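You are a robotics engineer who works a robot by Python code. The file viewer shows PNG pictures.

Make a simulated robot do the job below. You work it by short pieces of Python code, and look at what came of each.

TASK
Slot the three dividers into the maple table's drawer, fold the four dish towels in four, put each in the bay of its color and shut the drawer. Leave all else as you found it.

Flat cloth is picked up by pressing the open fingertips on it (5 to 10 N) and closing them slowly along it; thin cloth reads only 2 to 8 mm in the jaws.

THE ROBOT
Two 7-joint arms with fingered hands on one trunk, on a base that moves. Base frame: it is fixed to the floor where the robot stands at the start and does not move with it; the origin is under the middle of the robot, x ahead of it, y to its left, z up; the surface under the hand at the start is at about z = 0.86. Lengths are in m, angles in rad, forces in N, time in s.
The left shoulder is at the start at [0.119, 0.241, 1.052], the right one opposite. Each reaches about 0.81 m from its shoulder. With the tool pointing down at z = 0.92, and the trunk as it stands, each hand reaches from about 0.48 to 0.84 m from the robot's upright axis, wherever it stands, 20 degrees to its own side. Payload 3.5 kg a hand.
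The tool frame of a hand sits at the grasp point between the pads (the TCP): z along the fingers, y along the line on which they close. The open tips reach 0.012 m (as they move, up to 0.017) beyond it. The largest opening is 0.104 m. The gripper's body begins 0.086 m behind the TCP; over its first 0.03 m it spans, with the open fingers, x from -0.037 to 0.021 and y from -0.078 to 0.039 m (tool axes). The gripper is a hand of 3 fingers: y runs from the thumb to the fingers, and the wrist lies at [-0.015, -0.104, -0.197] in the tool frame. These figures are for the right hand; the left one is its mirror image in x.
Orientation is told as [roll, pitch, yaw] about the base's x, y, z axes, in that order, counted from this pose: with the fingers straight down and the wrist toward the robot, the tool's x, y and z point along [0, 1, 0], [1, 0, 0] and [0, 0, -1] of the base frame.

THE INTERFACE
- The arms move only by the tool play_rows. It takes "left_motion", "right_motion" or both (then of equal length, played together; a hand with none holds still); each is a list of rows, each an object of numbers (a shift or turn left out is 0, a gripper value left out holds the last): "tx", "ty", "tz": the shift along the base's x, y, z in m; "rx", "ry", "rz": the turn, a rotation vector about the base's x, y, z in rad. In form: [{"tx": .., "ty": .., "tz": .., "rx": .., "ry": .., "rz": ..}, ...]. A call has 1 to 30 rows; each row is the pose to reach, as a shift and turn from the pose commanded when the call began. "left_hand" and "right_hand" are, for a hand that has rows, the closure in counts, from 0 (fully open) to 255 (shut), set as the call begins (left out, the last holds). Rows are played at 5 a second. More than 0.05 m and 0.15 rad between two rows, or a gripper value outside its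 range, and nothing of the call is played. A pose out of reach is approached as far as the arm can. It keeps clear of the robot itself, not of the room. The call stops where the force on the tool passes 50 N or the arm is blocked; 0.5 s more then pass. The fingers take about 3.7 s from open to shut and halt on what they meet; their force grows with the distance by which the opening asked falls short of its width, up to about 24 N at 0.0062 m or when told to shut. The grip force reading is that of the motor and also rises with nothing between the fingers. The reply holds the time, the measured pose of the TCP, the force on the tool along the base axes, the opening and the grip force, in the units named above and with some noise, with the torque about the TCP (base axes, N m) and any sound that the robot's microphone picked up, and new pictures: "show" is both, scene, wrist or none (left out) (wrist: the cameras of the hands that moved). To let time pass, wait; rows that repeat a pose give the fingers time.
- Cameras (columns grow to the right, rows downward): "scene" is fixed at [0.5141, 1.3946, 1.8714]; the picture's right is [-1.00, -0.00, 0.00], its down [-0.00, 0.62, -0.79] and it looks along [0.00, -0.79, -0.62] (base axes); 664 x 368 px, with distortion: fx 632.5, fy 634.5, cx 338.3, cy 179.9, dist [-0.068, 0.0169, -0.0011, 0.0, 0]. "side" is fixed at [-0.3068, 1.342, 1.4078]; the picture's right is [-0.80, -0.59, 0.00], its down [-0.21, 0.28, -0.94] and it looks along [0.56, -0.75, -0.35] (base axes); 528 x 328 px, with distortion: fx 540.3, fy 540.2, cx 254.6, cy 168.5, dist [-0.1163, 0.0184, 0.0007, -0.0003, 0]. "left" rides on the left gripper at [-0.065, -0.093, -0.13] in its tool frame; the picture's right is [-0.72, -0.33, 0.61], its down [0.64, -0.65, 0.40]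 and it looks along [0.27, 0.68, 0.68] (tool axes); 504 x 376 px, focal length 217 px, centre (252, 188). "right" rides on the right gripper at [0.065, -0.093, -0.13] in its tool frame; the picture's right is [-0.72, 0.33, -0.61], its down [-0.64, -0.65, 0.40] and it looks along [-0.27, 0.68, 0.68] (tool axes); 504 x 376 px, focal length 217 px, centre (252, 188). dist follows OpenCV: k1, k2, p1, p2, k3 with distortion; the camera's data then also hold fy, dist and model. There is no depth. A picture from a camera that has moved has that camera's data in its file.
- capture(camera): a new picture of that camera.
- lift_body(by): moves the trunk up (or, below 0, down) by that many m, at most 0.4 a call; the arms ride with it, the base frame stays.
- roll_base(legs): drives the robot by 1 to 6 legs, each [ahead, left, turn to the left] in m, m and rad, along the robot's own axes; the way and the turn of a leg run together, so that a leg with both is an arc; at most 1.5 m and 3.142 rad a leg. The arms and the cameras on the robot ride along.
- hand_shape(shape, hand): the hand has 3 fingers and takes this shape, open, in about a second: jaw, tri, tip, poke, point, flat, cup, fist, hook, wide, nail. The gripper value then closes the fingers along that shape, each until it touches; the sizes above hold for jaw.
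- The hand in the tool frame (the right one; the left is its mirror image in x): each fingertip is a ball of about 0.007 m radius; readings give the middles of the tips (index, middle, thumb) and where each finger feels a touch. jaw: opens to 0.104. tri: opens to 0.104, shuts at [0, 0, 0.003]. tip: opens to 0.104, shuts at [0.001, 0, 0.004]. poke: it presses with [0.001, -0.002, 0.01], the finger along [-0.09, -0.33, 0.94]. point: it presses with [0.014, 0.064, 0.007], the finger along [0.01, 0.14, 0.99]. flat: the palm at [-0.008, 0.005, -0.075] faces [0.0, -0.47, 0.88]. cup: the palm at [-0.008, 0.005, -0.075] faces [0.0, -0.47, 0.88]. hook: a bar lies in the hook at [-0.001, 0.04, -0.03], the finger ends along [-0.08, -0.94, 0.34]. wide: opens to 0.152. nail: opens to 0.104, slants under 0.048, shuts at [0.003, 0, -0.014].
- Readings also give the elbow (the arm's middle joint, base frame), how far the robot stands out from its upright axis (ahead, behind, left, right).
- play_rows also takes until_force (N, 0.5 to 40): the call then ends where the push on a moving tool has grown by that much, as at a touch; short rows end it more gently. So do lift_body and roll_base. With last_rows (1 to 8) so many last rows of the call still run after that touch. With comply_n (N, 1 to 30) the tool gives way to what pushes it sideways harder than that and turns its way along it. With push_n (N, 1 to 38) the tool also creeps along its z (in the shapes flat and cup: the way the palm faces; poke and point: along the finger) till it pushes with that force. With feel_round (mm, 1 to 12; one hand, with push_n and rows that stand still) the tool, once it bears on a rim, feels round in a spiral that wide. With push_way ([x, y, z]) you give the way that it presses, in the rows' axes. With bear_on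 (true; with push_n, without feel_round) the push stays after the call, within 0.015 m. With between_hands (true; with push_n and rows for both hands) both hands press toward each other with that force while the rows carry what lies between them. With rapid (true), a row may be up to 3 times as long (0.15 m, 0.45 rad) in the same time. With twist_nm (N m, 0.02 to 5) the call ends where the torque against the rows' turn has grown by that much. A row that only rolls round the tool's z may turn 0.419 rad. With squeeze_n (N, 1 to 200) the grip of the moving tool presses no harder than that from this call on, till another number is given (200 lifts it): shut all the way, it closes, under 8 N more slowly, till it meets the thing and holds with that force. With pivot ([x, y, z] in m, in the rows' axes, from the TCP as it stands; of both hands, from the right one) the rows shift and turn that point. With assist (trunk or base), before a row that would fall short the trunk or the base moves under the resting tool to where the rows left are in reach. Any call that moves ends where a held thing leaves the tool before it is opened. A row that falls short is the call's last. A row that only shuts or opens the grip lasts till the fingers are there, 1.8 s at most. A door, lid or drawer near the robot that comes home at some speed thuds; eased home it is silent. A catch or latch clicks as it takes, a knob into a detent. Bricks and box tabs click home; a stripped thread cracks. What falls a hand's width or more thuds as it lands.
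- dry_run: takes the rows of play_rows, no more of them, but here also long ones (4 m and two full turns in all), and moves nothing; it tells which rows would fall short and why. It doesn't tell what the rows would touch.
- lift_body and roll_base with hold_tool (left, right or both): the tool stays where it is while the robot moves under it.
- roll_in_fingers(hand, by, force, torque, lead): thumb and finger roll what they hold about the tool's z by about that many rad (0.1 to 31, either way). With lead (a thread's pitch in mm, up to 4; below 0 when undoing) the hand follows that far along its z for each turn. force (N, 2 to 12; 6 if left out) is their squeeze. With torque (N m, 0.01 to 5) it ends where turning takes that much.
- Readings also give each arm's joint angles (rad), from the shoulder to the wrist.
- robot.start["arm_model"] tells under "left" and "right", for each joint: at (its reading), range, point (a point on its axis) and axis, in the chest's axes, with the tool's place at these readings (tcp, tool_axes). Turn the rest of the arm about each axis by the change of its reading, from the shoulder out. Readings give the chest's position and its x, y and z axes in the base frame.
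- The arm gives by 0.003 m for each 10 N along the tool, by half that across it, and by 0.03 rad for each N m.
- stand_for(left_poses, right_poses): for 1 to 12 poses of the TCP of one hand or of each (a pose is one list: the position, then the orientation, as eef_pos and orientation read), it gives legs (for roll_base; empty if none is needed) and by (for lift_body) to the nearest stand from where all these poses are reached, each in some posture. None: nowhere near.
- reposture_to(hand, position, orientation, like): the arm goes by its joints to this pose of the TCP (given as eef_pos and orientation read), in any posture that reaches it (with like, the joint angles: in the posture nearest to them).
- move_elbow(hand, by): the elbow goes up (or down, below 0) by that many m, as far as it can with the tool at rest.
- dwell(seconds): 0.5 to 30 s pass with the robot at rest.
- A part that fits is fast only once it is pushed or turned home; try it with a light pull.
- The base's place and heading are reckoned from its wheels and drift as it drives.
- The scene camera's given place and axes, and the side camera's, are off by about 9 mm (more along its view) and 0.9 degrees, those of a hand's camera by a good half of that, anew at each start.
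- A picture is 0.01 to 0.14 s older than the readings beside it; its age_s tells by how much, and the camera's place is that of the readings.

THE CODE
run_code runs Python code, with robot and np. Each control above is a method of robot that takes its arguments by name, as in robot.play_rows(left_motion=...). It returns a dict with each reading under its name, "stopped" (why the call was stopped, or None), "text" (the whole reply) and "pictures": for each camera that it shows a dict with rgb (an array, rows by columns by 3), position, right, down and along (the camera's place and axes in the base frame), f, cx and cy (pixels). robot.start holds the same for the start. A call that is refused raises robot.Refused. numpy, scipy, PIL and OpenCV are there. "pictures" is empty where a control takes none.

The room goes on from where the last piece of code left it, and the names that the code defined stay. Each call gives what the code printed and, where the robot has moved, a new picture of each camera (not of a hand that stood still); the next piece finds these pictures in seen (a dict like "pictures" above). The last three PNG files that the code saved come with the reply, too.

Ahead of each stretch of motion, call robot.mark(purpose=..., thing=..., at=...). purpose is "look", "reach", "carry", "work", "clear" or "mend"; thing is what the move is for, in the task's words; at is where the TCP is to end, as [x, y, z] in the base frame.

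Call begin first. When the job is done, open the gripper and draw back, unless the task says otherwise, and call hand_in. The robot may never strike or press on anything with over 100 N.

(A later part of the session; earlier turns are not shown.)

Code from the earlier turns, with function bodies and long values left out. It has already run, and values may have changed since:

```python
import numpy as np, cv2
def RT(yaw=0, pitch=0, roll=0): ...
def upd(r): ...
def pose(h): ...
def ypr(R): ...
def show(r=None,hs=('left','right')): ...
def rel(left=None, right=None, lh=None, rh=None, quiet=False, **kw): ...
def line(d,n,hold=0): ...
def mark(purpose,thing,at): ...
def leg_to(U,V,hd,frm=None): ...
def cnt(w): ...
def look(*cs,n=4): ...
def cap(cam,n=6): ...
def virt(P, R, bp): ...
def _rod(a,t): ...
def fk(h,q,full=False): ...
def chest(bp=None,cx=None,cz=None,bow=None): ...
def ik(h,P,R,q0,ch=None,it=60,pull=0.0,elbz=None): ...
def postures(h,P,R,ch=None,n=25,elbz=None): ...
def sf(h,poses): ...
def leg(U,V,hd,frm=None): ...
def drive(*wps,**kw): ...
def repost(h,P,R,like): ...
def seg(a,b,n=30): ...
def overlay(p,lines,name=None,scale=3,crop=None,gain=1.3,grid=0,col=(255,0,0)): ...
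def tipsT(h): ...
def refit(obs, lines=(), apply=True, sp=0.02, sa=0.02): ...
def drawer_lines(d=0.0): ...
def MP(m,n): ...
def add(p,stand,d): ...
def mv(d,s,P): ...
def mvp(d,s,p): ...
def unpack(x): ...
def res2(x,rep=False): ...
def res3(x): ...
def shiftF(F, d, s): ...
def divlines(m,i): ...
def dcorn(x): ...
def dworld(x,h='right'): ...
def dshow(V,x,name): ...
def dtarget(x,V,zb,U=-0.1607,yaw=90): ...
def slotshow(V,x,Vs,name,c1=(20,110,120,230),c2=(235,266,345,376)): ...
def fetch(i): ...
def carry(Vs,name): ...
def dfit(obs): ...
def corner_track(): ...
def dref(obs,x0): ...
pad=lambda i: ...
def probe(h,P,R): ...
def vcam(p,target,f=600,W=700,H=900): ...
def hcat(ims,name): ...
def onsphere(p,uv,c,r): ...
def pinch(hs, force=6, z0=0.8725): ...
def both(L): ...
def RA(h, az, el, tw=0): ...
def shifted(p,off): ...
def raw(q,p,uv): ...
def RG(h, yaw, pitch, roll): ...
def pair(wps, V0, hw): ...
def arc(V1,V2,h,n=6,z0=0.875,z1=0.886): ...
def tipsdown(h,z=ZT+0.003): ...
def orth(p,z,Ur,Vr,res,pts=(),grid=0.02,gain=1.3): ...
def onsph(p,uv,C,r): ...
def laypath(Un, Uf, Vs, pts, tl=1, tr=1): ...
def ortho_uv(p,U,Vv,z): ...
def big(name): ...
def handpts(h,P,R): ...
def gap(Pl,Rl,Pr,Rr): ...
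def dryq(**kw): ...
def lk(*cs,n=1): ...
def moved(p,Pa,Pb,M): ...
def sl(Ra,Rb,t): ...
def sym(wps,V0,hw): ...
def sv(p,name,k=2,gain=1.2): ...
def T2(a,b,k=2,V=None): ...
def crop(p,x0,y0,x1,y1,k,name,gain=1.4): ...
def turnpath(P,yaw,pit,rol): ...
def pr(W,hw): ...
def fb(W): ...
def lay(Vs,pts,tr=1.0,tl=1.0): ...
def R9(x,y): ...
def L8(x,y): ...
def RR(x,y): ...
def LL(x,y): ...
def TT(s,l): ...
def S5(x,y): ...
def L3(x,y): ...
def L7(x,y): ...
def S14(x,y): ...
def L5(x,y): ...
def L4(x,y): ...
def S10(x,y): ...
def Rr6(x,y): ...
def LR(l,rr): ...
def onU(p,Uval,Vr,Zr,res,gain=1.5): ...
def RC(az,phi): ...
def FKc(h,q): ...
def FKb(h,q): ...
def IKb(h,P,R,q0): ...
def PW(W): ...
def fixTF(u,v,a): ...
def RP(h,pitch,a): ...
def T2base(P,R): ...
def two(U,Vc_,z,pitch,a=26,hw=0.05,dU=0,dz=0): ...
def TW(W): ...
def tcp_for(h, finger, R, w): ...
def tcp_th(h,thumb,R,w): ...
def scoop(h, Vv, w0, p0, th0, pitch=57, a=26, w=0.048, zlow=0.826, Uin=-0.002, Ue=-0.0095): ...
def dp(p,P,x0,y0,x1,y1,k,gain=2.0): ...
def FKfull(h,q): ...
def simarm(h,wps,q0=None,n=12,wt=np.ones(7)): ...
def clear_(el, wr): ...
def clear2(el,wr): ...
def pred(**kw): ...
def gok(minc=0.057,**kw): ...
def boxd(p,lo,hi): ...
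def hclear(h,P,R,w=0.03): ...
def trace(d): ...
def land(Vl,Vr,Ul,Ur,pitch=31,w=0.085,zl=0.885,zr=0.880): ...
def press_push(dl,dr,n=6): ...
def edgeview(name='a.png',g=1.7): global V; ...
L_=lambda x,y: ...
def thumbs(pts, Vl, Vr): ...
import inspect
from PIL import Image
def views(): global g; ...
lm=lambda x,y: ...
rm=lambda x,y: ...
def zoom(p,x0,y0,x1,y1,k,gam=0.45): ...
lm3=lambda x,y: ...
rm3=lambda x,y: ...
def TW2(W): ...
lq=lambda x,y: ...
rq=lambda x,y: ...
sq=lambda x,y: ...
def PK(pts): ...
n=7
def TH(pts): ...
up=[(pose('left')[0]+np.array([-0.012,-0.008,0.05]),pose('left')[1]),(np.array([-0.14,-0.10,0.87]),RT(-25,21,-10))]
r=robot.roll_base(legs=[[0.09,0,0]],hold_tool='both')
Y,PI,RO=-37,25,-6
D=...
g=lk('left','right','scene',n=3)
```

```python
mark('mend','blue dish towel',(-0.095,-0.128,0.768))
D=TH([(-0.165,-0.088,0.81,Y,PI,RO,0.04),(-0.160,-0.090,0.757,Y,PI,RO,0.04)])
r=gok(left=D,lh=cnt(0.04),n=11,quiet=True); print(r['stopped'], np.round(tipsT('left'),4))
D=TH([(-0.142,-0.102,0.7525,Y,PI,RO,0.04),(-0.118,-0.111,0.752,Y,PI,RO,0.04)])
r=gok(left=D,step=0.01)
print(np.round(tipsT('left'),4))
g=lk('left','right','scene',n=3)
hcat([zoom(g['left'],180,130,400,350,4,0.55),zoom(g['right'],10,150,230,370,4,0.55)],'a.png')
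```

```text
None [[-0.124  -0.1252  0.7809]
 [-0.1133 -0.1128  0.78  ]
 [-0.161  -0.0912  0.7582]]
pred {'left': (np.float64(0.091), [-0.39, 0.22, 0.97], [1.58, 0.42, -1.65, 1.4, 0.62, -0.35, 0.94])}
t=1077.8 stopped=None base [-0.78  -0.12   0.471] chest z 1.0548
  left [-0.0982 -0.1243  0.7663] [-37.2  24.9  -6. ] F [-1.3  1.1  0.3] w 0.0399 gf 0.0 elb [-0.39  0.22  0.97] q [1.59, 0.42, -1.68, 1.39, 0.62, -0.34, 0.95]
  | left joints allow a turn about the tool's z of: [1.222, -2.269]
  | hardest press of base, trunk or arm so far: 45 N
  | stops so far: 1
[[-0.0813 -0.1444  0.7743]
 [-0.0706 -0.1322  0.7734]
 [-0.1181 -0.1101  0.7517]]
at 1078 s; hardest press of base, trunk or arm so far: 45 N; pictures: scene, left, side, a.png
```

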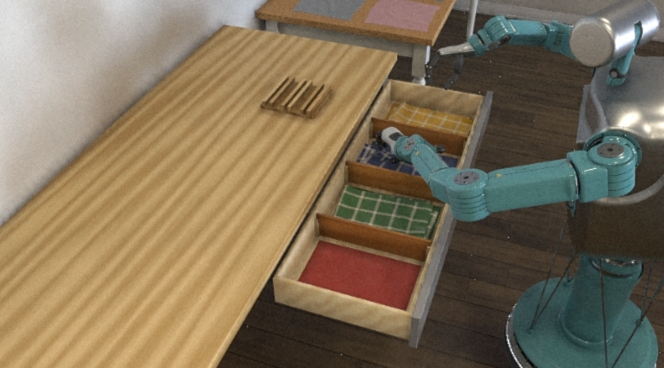

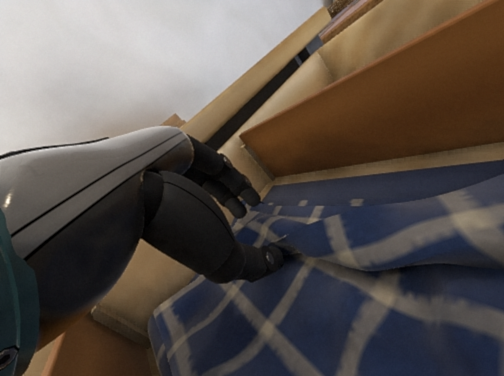

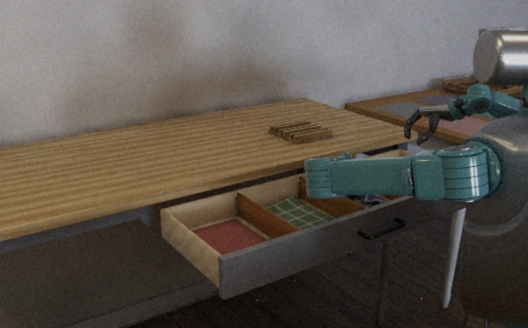

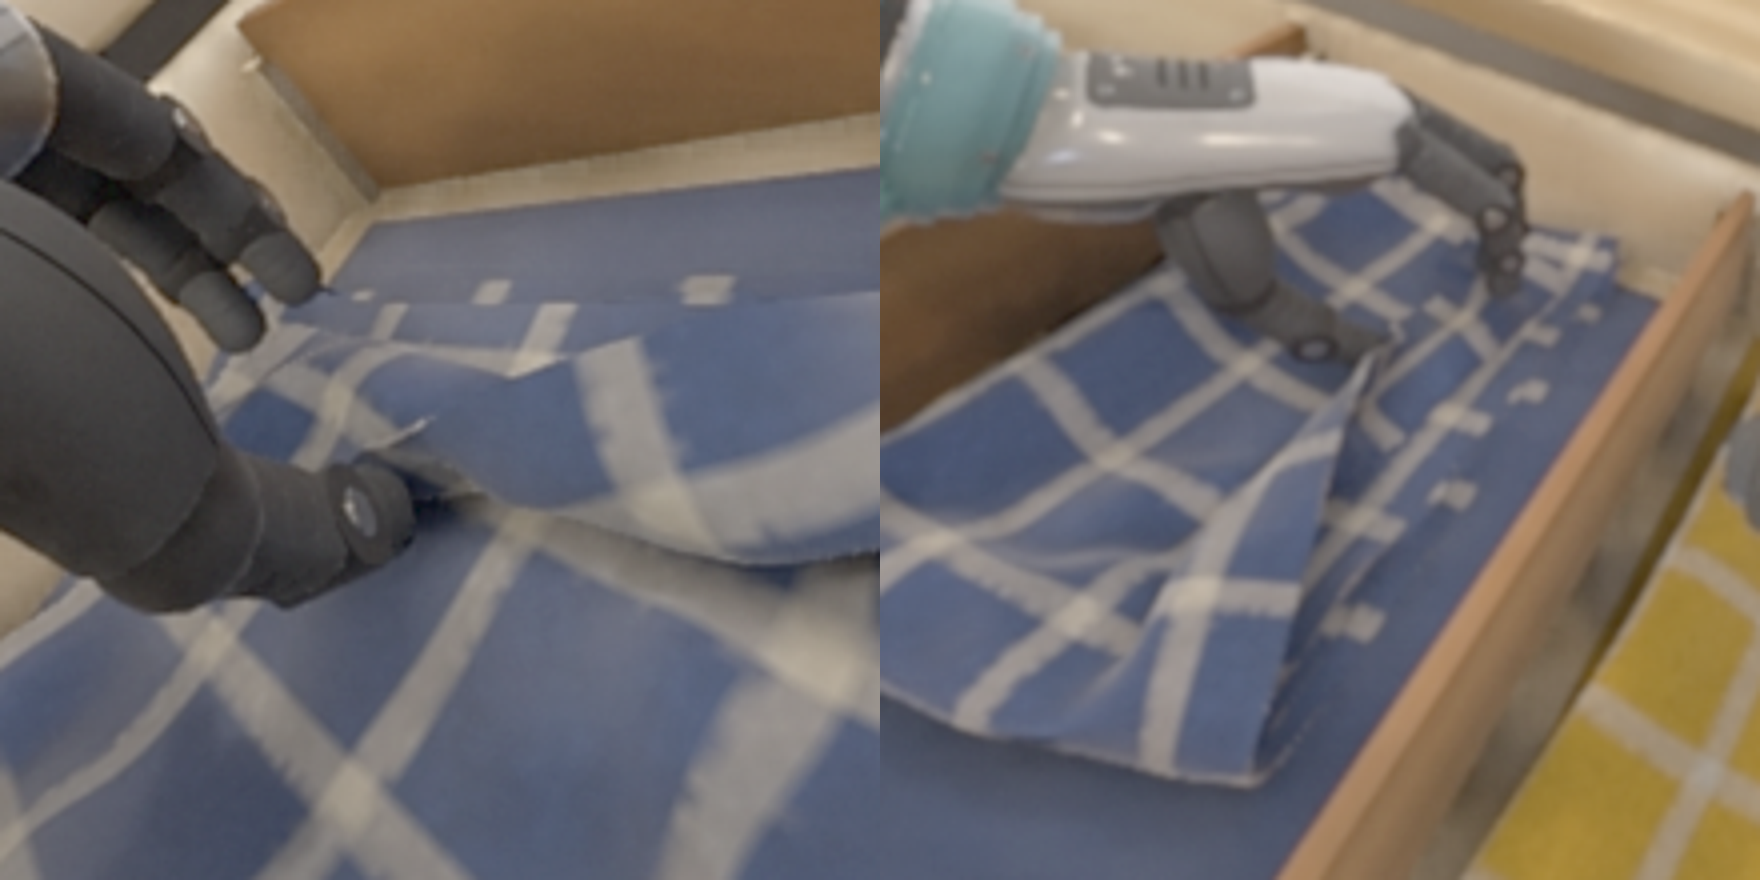

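```python
D=TH([(-0.104,-0.117,0.753,Y,PI,RO,0.04),(-0.090,-0.124,0.757,Y,PI,RO,0.04)])
r=gok(left=D,step=0.008)
print(np.round(tipsT('left'),4))
g=lk('left','right','scene',n=3)
hcat([zoom(g['left'],180,130,400,350,4,0.55),zoom(g['right'],10,150,230,370,4,0.55)],'a.png')
```

```text
pred {'left': (np.float64(0.091), [-0.37, 0.19, 0.99], [1.67, 0.31, -1.77, 1.22, 0.77, -0.25, 0.9])}
t=1079.3 stopped=None base [-0.78  -0.12   0.471] chest z 1.0548
  left [-0.0707 -0.1393  0.7714] [-37.2  25.   -6. ] F [-1.3  1.3  0.4] w 0.0399 gf 0.1 elb [-0.37  0.19  0.99] q [1.67, 0.31, -1.78, 1.21, 0.78, -0.24, 0.89]
  | left joints allow a turn about the tool's z of: [0.873, -1.92]
  | hardest press of base, trunk or arm so far: 45 N
  | stops so far: 1
[[-0.0538 -0.1594  0.7795]
 [-0.043  -0.1471  0.7786]
 [-0.0905 -0.1251  0.7568]]
at 1080 s; hardest press of base, trunk or arm so far: 45 N; pictures: scene, left, side, a.png
```

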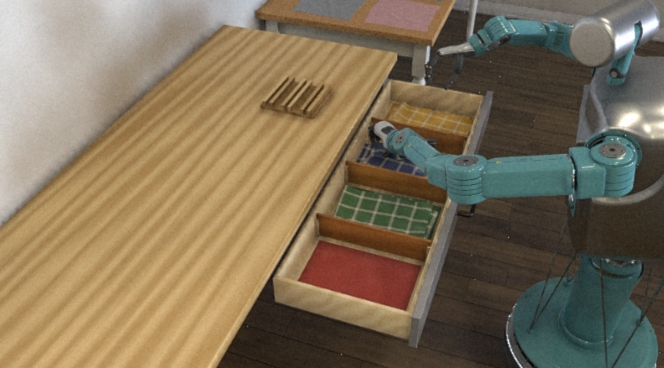

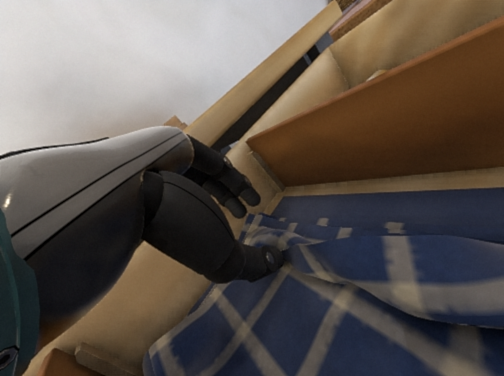

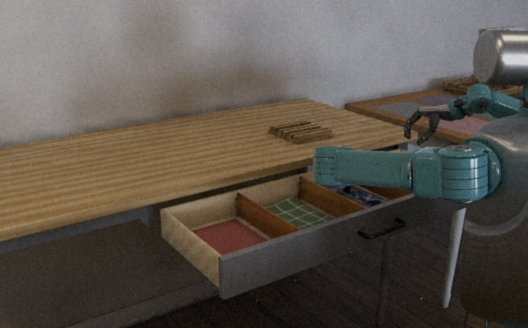

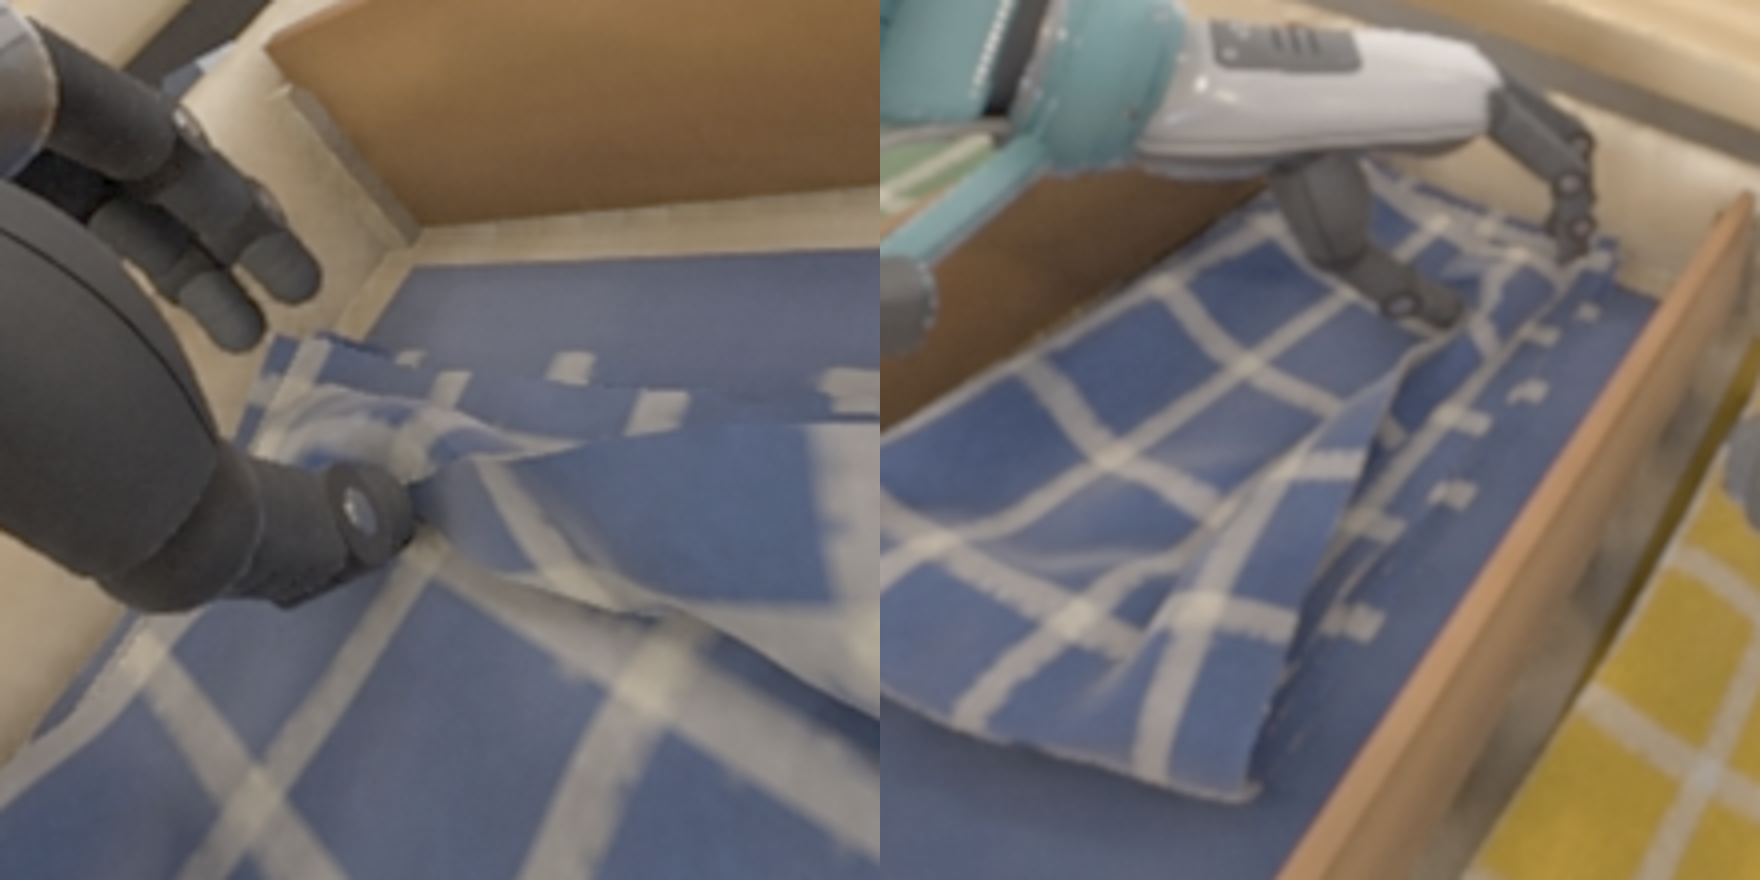

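```python
g=lk('left','right','scene',n=8)
hcat([zoom(g['left'],230,195,340,295,9,0.5),zoom(g['right'],110,185,210,285,9,0.5)],'a.png')
Image.fromarray(zoom(g['scene'],350,115,430,175,16,0.55)).save('b.png')
```

```text
at 1080 s; hardest press of base, trunk or arm so far: 45 N; pictures: a.png, b.png
```

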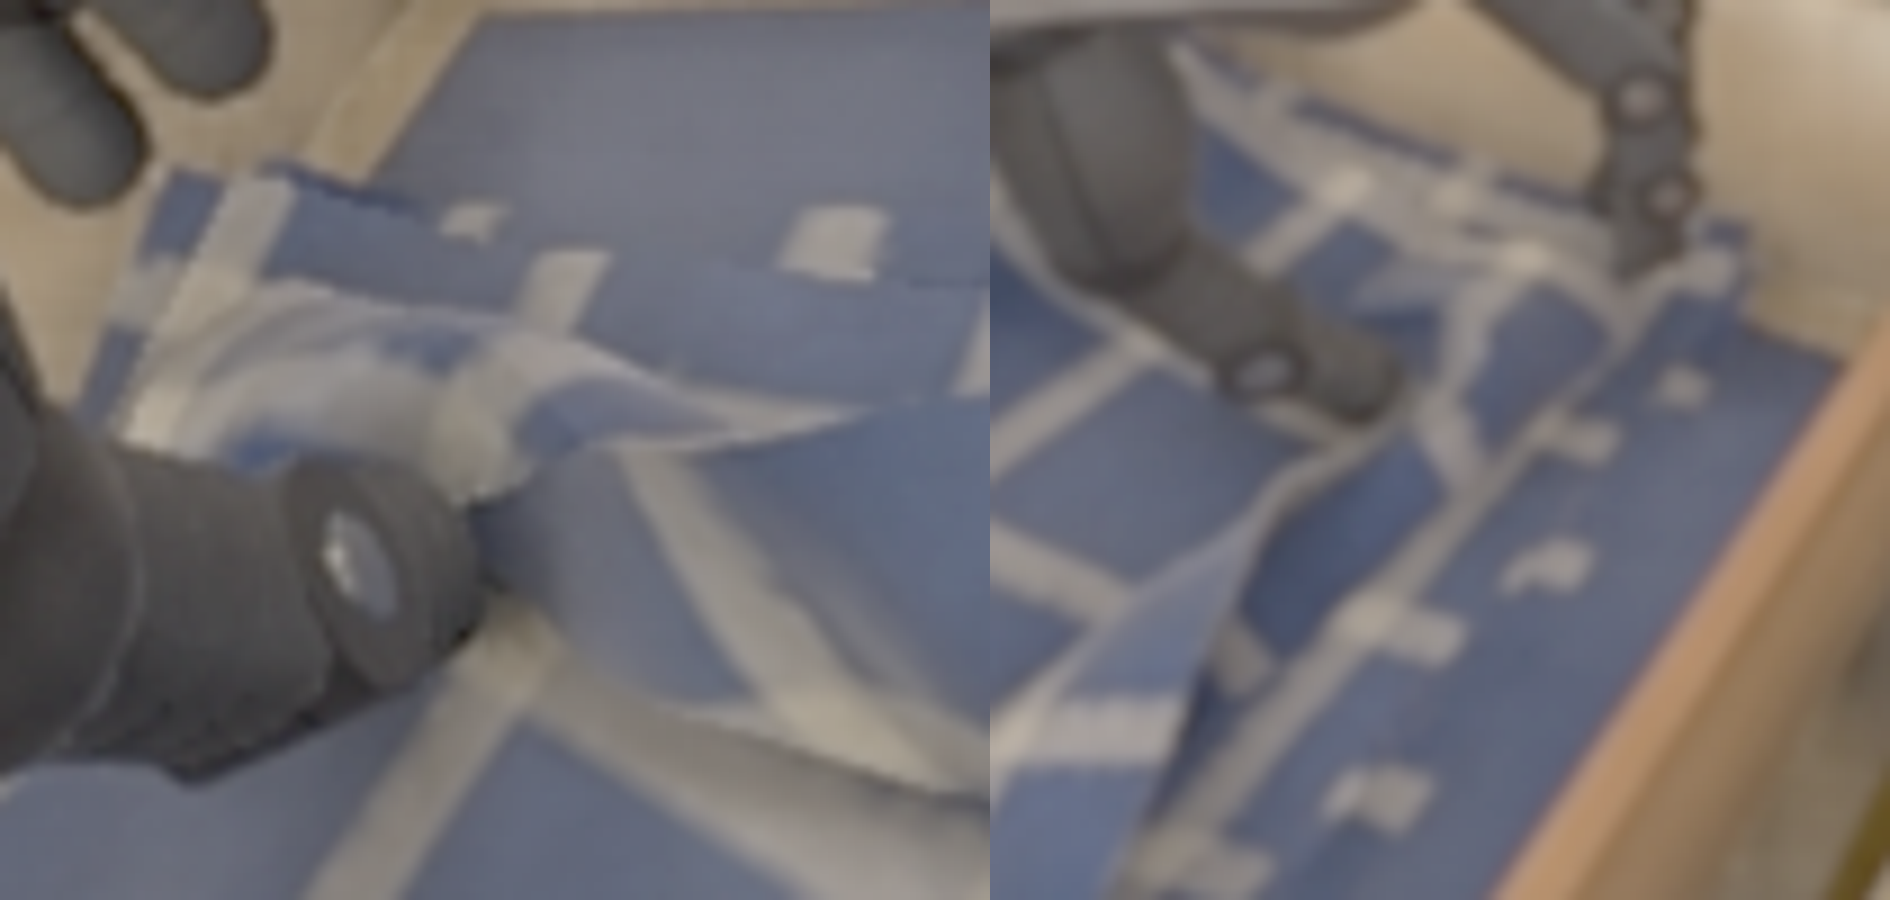

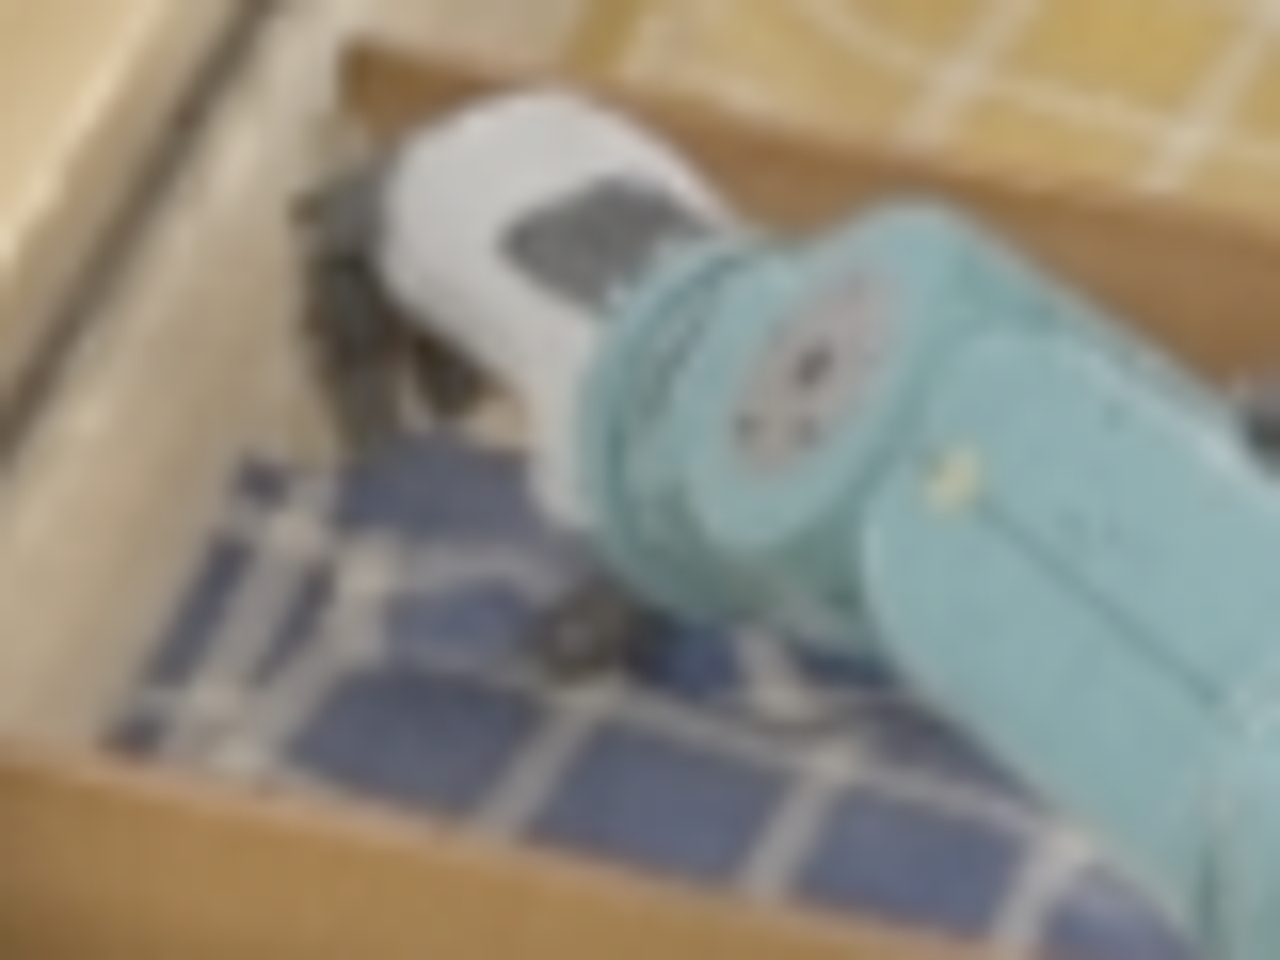

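```python
D=TH([(-0.083,-0.132,0.755,-44,19,-4,0.04),(-0.078,-0.142,0.7545,-50,13,-2,0.04)])
for e in D: print(np.round(e[0],3),hclear('left',e[0],e[1],0.04))
r=gok(left=D,step=0.006,astep=0.06)
print(np.round(tipsT('left'),4))
def look2():
    global g
    g=lk('left','right','scene',n=6)
    hcat([zoom(g['left'],215,170,375,320,6,0.5),zoom(g['right'],75,180,225,330,6,0.5)],'a.png')
    Image.fromarray(zoom(g['scene'],350,115,460,185,12,0.55)).save('b.png')
look2()
```

```text
[-0.065 -0.15   0.767] (np.float64(0.011), 7, 2)
[-0.061 -0.162  0.764] (np.float64(0.007), 7, 2)
pred {'left': (np.float64(0.097), [-0.37, 0.04, 1.07], [2.01, -0.27, -3.01, 0.76, 1.09, 0.46, 1.64])}
t=1081.5 stopped=None base [-0.78  -0.12   0.471] chest z 1.0548
  left [-0.061  -0.1615  0.7634] [-49.9  13.2  -2. ] F [-0.3  0.8  1. ] w 0.0399 gf 0.1 elb [-0.36  0.08  1.05] q [1.95, -0.09, -2.54, 0.77, 0.27, 0.33, 2.01]
  | left joints allow a turn about the tool's z of: [0.175, -0.175]
  | hardest press of base, trunk or arm so far: 45 N
  | stops so far: 1
[[-0.048  -0.1856  0.7657]
 [-0.035  -0.1757  0.7657]
 [-0.0787 -0.1413  0.754 ]]
at 1082 s; hardest press of base, trunk or arm so far: 45 N; pictures: scene, left, side, a.png, b.png
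```

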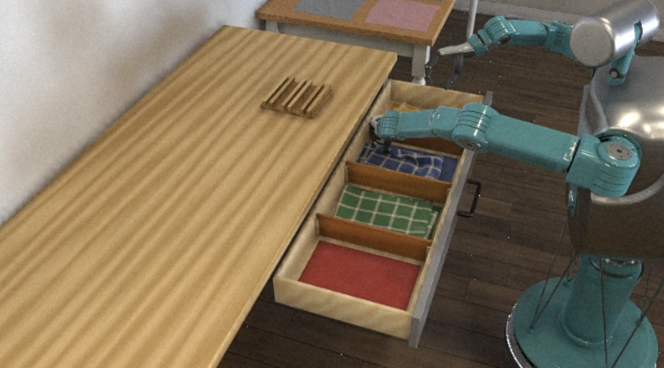

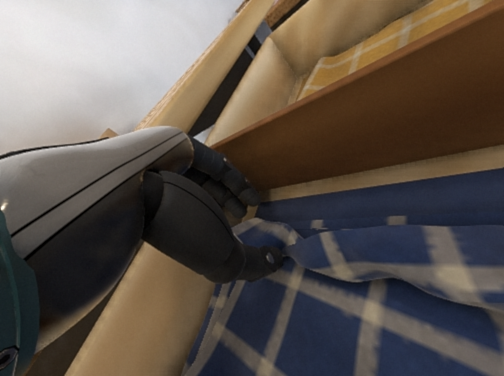

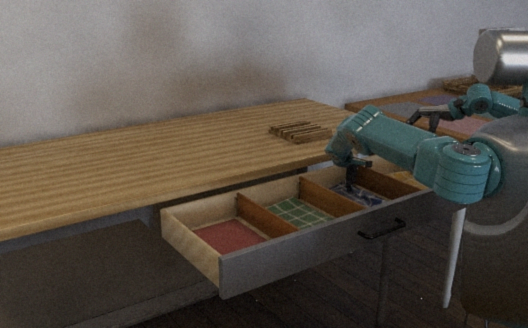

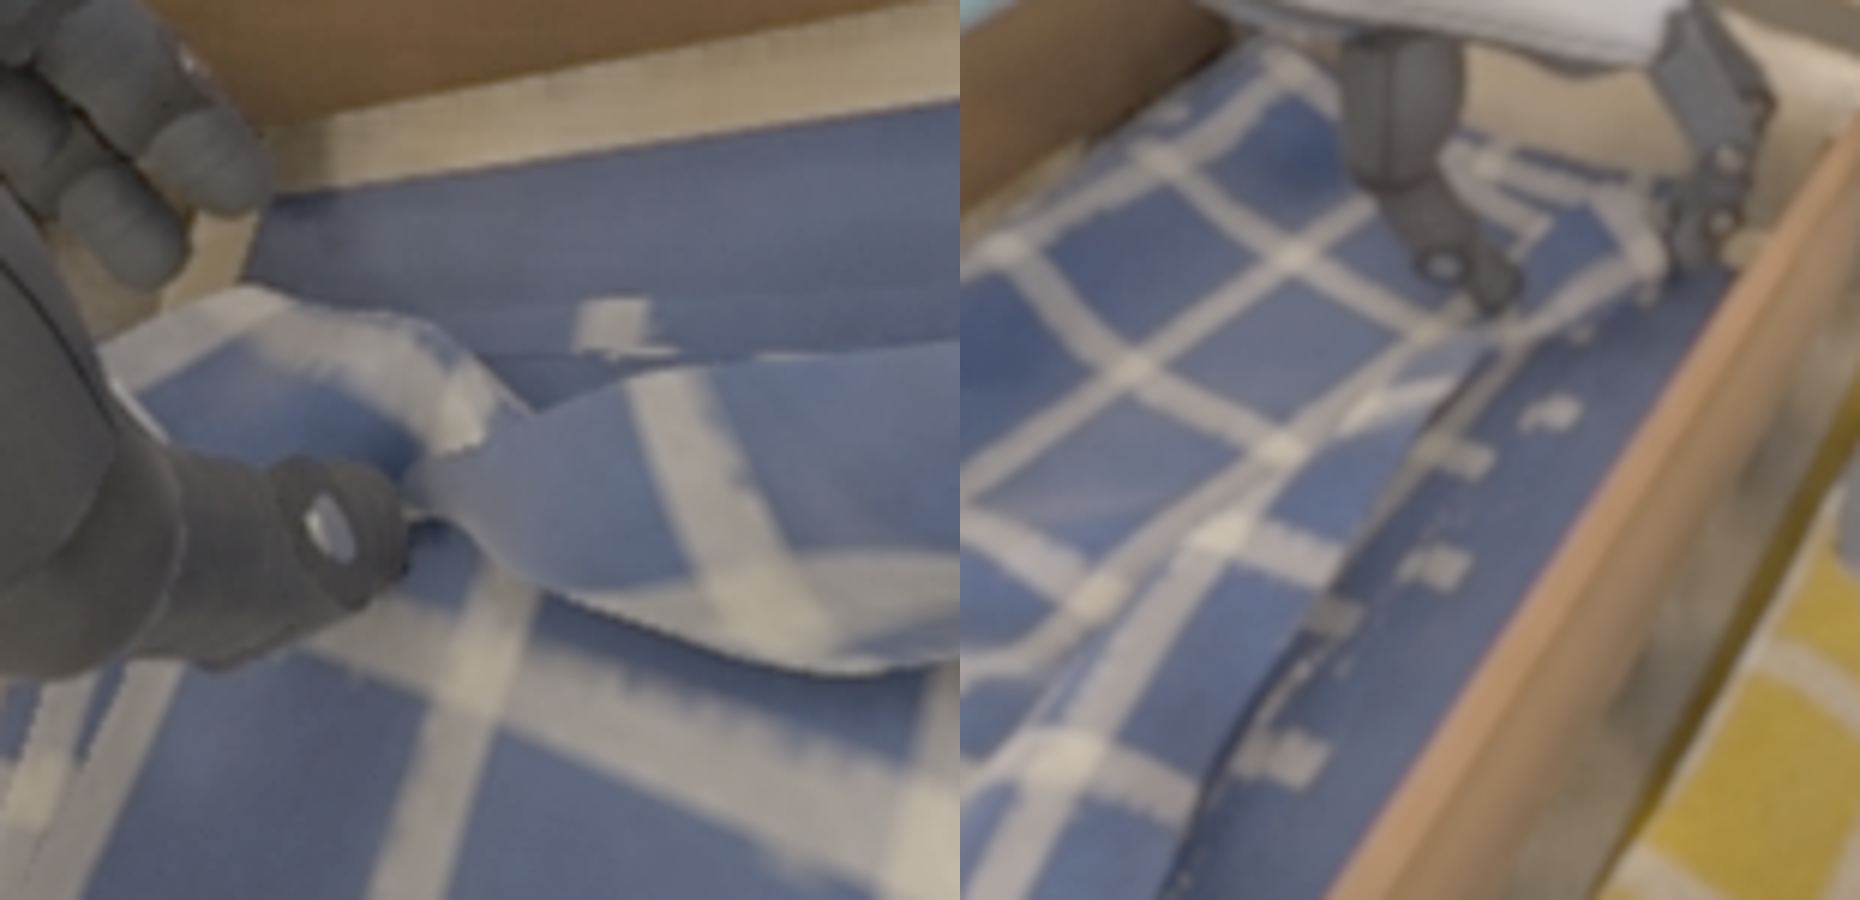

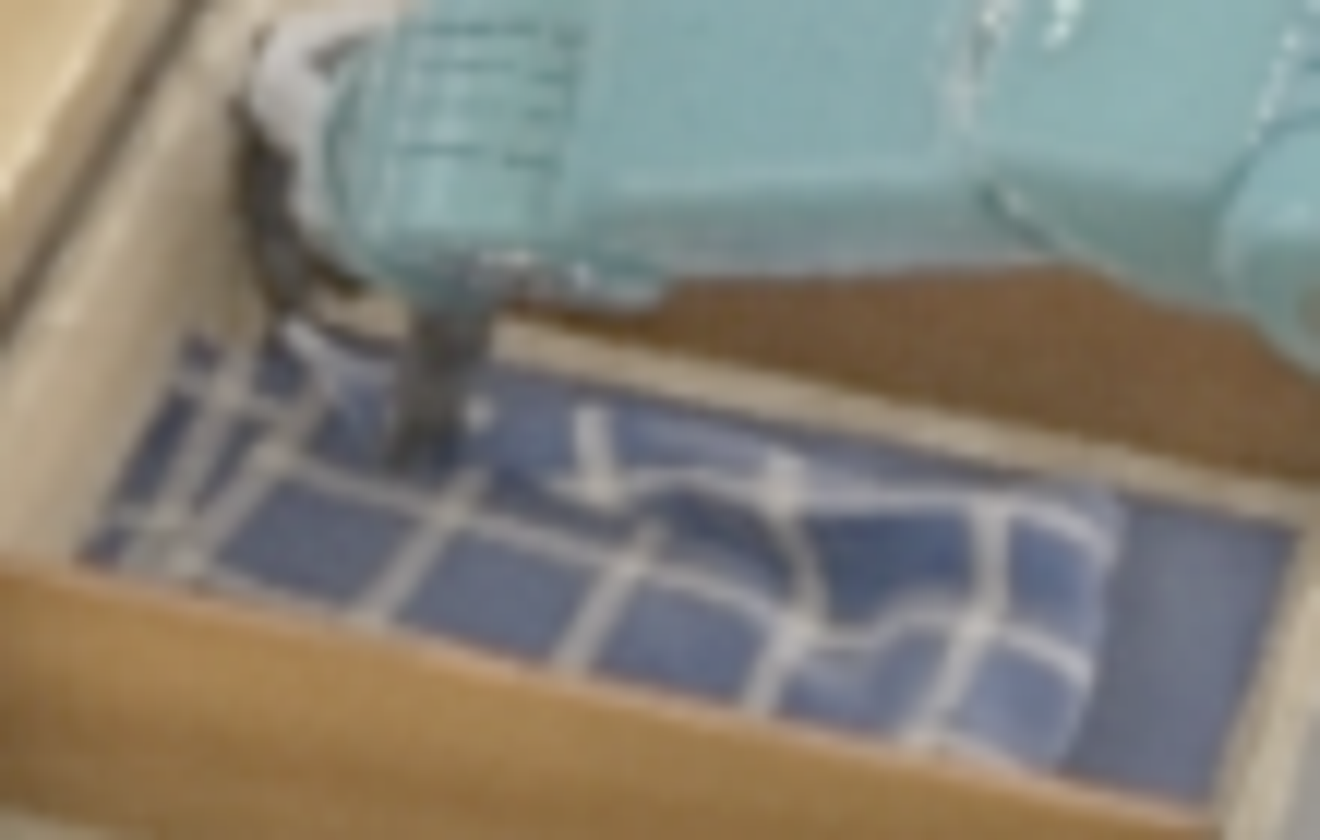

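```python
D=TH([(-0.079,-0.152,0.755,-50,14,-2,0.035),(-0.080,-0.163,0.756,-50,15,-2,0.035)])
for e in D: print(np.round(e[0],3),hclear('left',e[0],e[1],0.035))
print(pred(left=D))
r=gok(left=D,lh=cnt(0.035),step=0.006)
print(np.round(tipsT('left'),4))
look2()
```

```text
[-0.063 -0.17   0.764] (np.float64(0.012), 7, 2)
[-0.065 -0.181  0.765] (np.float64(0.013), 7, 2)
{'left': (np.float64(0.12), [-0.36, 0.08, 1.05], [1.94, -0.11, -2.51, 0.79, 0.27, 0.28, 1.99])}
pred {'left': (np.float64(0.12), [-0.36, 0.08, 1.05], [1.94, -0.11, -2.51, 0.79, 0.27, 0.28, 1.99])}
t=1083.0 stopped=None base [-0.78  -0.12   0.471] chest z 1.0548
  left [-0.0643 -0.1814  0.7656] [-49.8  14.9  -2.1] F [-0.7  1.   0.4] w 0.0353 gf 0.1 elb [-0.36  0.08  1.05] q [1.93, -0.09, -2.45, 0.78, 0.13, 0.28, 2.09]
  | left joints allow a turn about the tool's z of: [0.175, -0.175]
  | hardest press of base, trunk or arm so far: 45 N
  | stops so far: 1
[[-0.0536 -0.2037  0.768 ]
 [-0.0399 -0.1932  0.7678]
 [-0.0799 -0.1631  0.7564]]
at 1083 s; hardest press of base, trunk or arm so far: 45 N; pictures: scene, left, side, a.png, b.png
```

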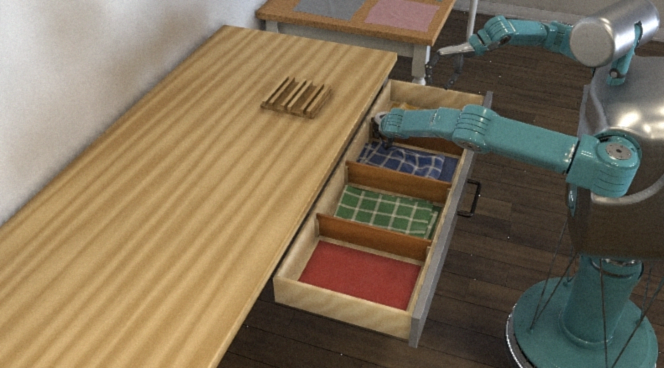

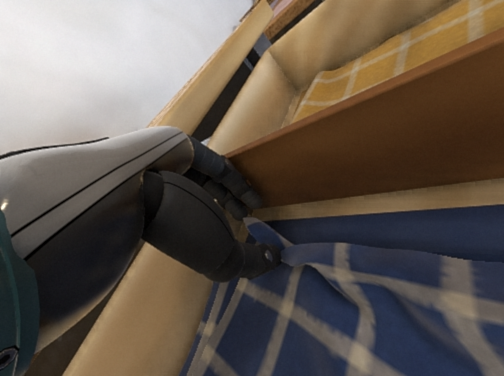

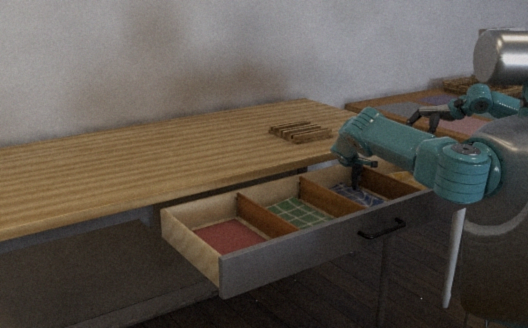

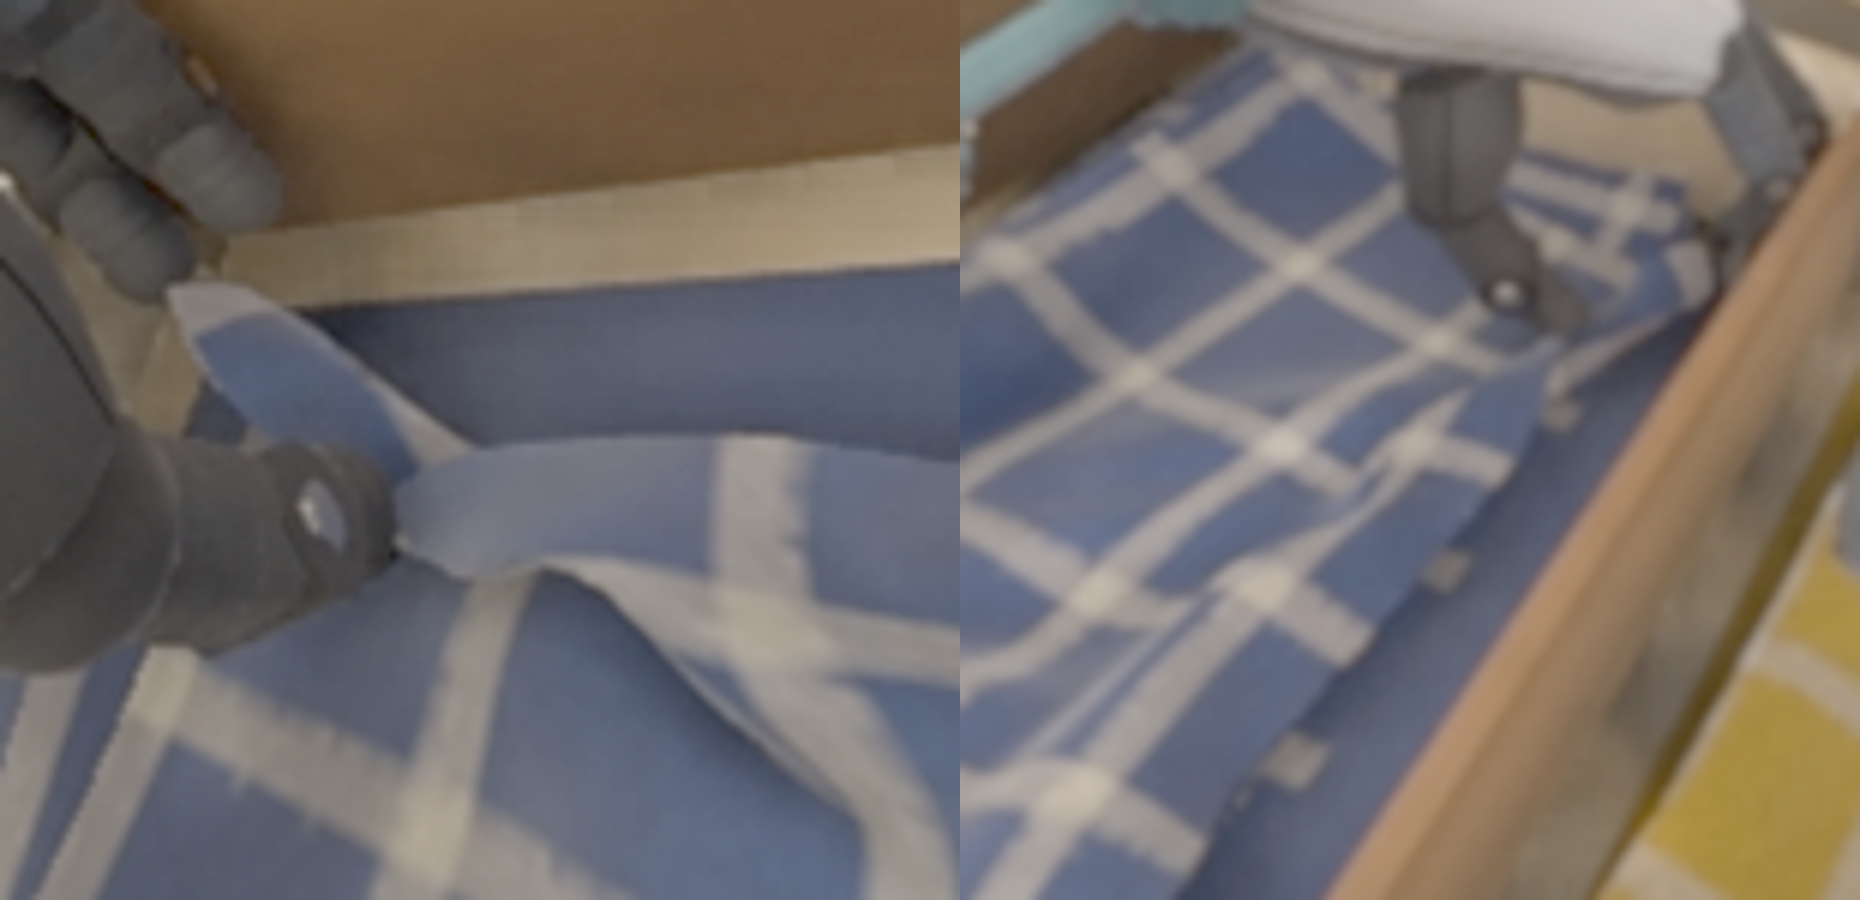

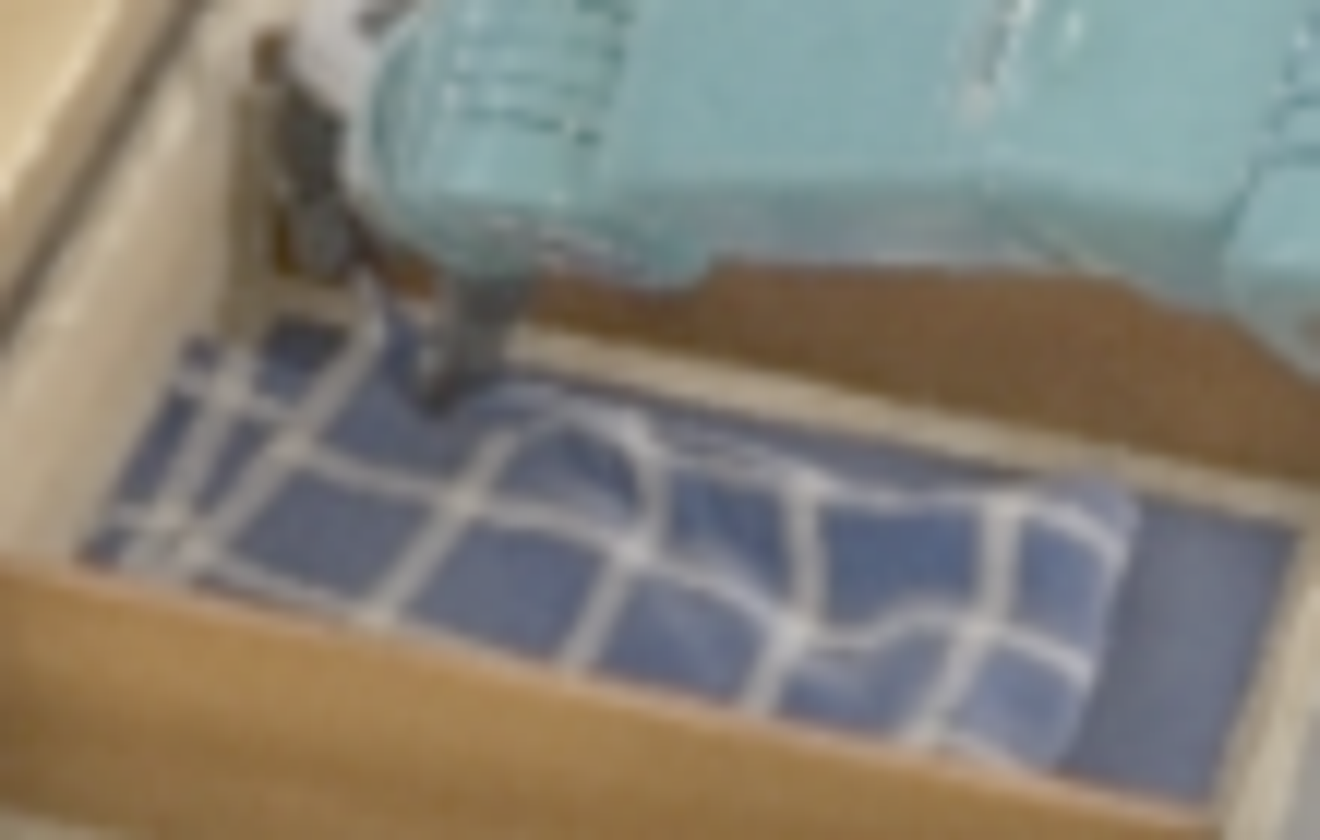

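```python
P,Rm=pose('left')
U1=[(P+np.array([-0.002,0.002,0.03]),Rm),(P+np.array([-0.015,0.01,0.075]),Rm),(np.array([-0.13,-0.12,0.88]),RT(-30,14,-10)),(np.array([-0.18,-0.07,0.91]),RT(-8,12,-22))]
print(dryq(left=U1)); print(pred(left=U1))
try: trace(dict(left=U1))
except Exception as e: print(e)
```

```text
every row is in reach
{'left': (np.float64(0.125), [-0.44, 0.2, 1.24], [2.66, 0.31, -2.56, 1.98, 0.48, -0.37, 2.54])}
left min|q6| 0.01 clr 0.125
    [ 2.02 -0.07 -2.47  0.87  0.14  0.27  2.13] [-0.36  0.08  1.08]
    [ 2.18 -0.02 -2.48  1.06  0.15  0.24  2.18] [-0.37  0.1   1.12]
    [ 2.48  0.12 -2.56  1.59  0.33 -0.09  2.37] [-0.4   0.14  1.21]
    [ 2.66  0.31 -2.56  1.98  0.48 -0.37  2.54] [-0.44  0.2   1.24]
'right'
at 1083 s; hardest press of base, trunk or arm so far: 45 N; pictures: scene, side
```

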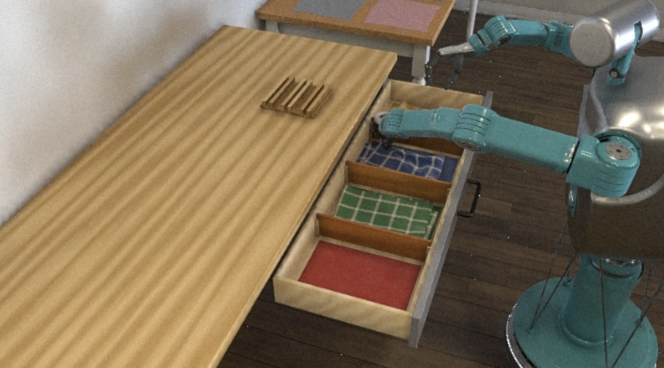

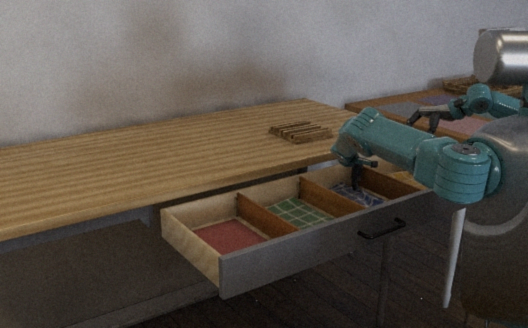

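```python
mark('clear','blue dish towel',(-0.18,-0.07,0.91))
r=gok(left=U1,step=0.025)
g=lk('left','right','scene',n=6)
hcat([orth(g['left'],0.748,(-0.32,0.01),(-0.25,0.03),0.0004,gain=2.2),orth(g['right'],0.748,(-0.32,0.01),(-0.25,0.03),0.0004,gain=2.0)],'a.png')
hcat([zoom(g['left'],230,160,490,376,4,0.55),zoom(g['right'],0,160,240,376,4,0.55)],'c.png')
Image.fromarray(zoom(g['scene'],350,125,470,195,12,0.55)).save('b.png')
```

```text
pred {'left': (np.float64(0.125), [-0.44, 0.2, 1.24], [2.66, 0.31, -2.56, 1.98, 0.48, -0.37, 2.54])}
t=1085.8 stopped=None base [-0.78  -0.12   0.471] chest z 1.0554
  left [-0.1809 -0.0705  0.91  ] [ -7.8  12.1 -21.9] F [-0.7  0.9  0.6] w 0.0353 gf 0.0 elb [-0.44  0.22  1.22] q [2.58, 0.4, -2.45, 1.98, 0.65, -0.45, 2.28]
  | left joints allow a turn about the tool's z of: [6.283, -2.793]
  | hardest press of base, trunk or arm so far: 45 N
  | stops so far: 1
at 1086 s; hardest press of base, trunk or arm so far: 45 N; pictures: scene, left, side, a.png, c.png, b.png
```

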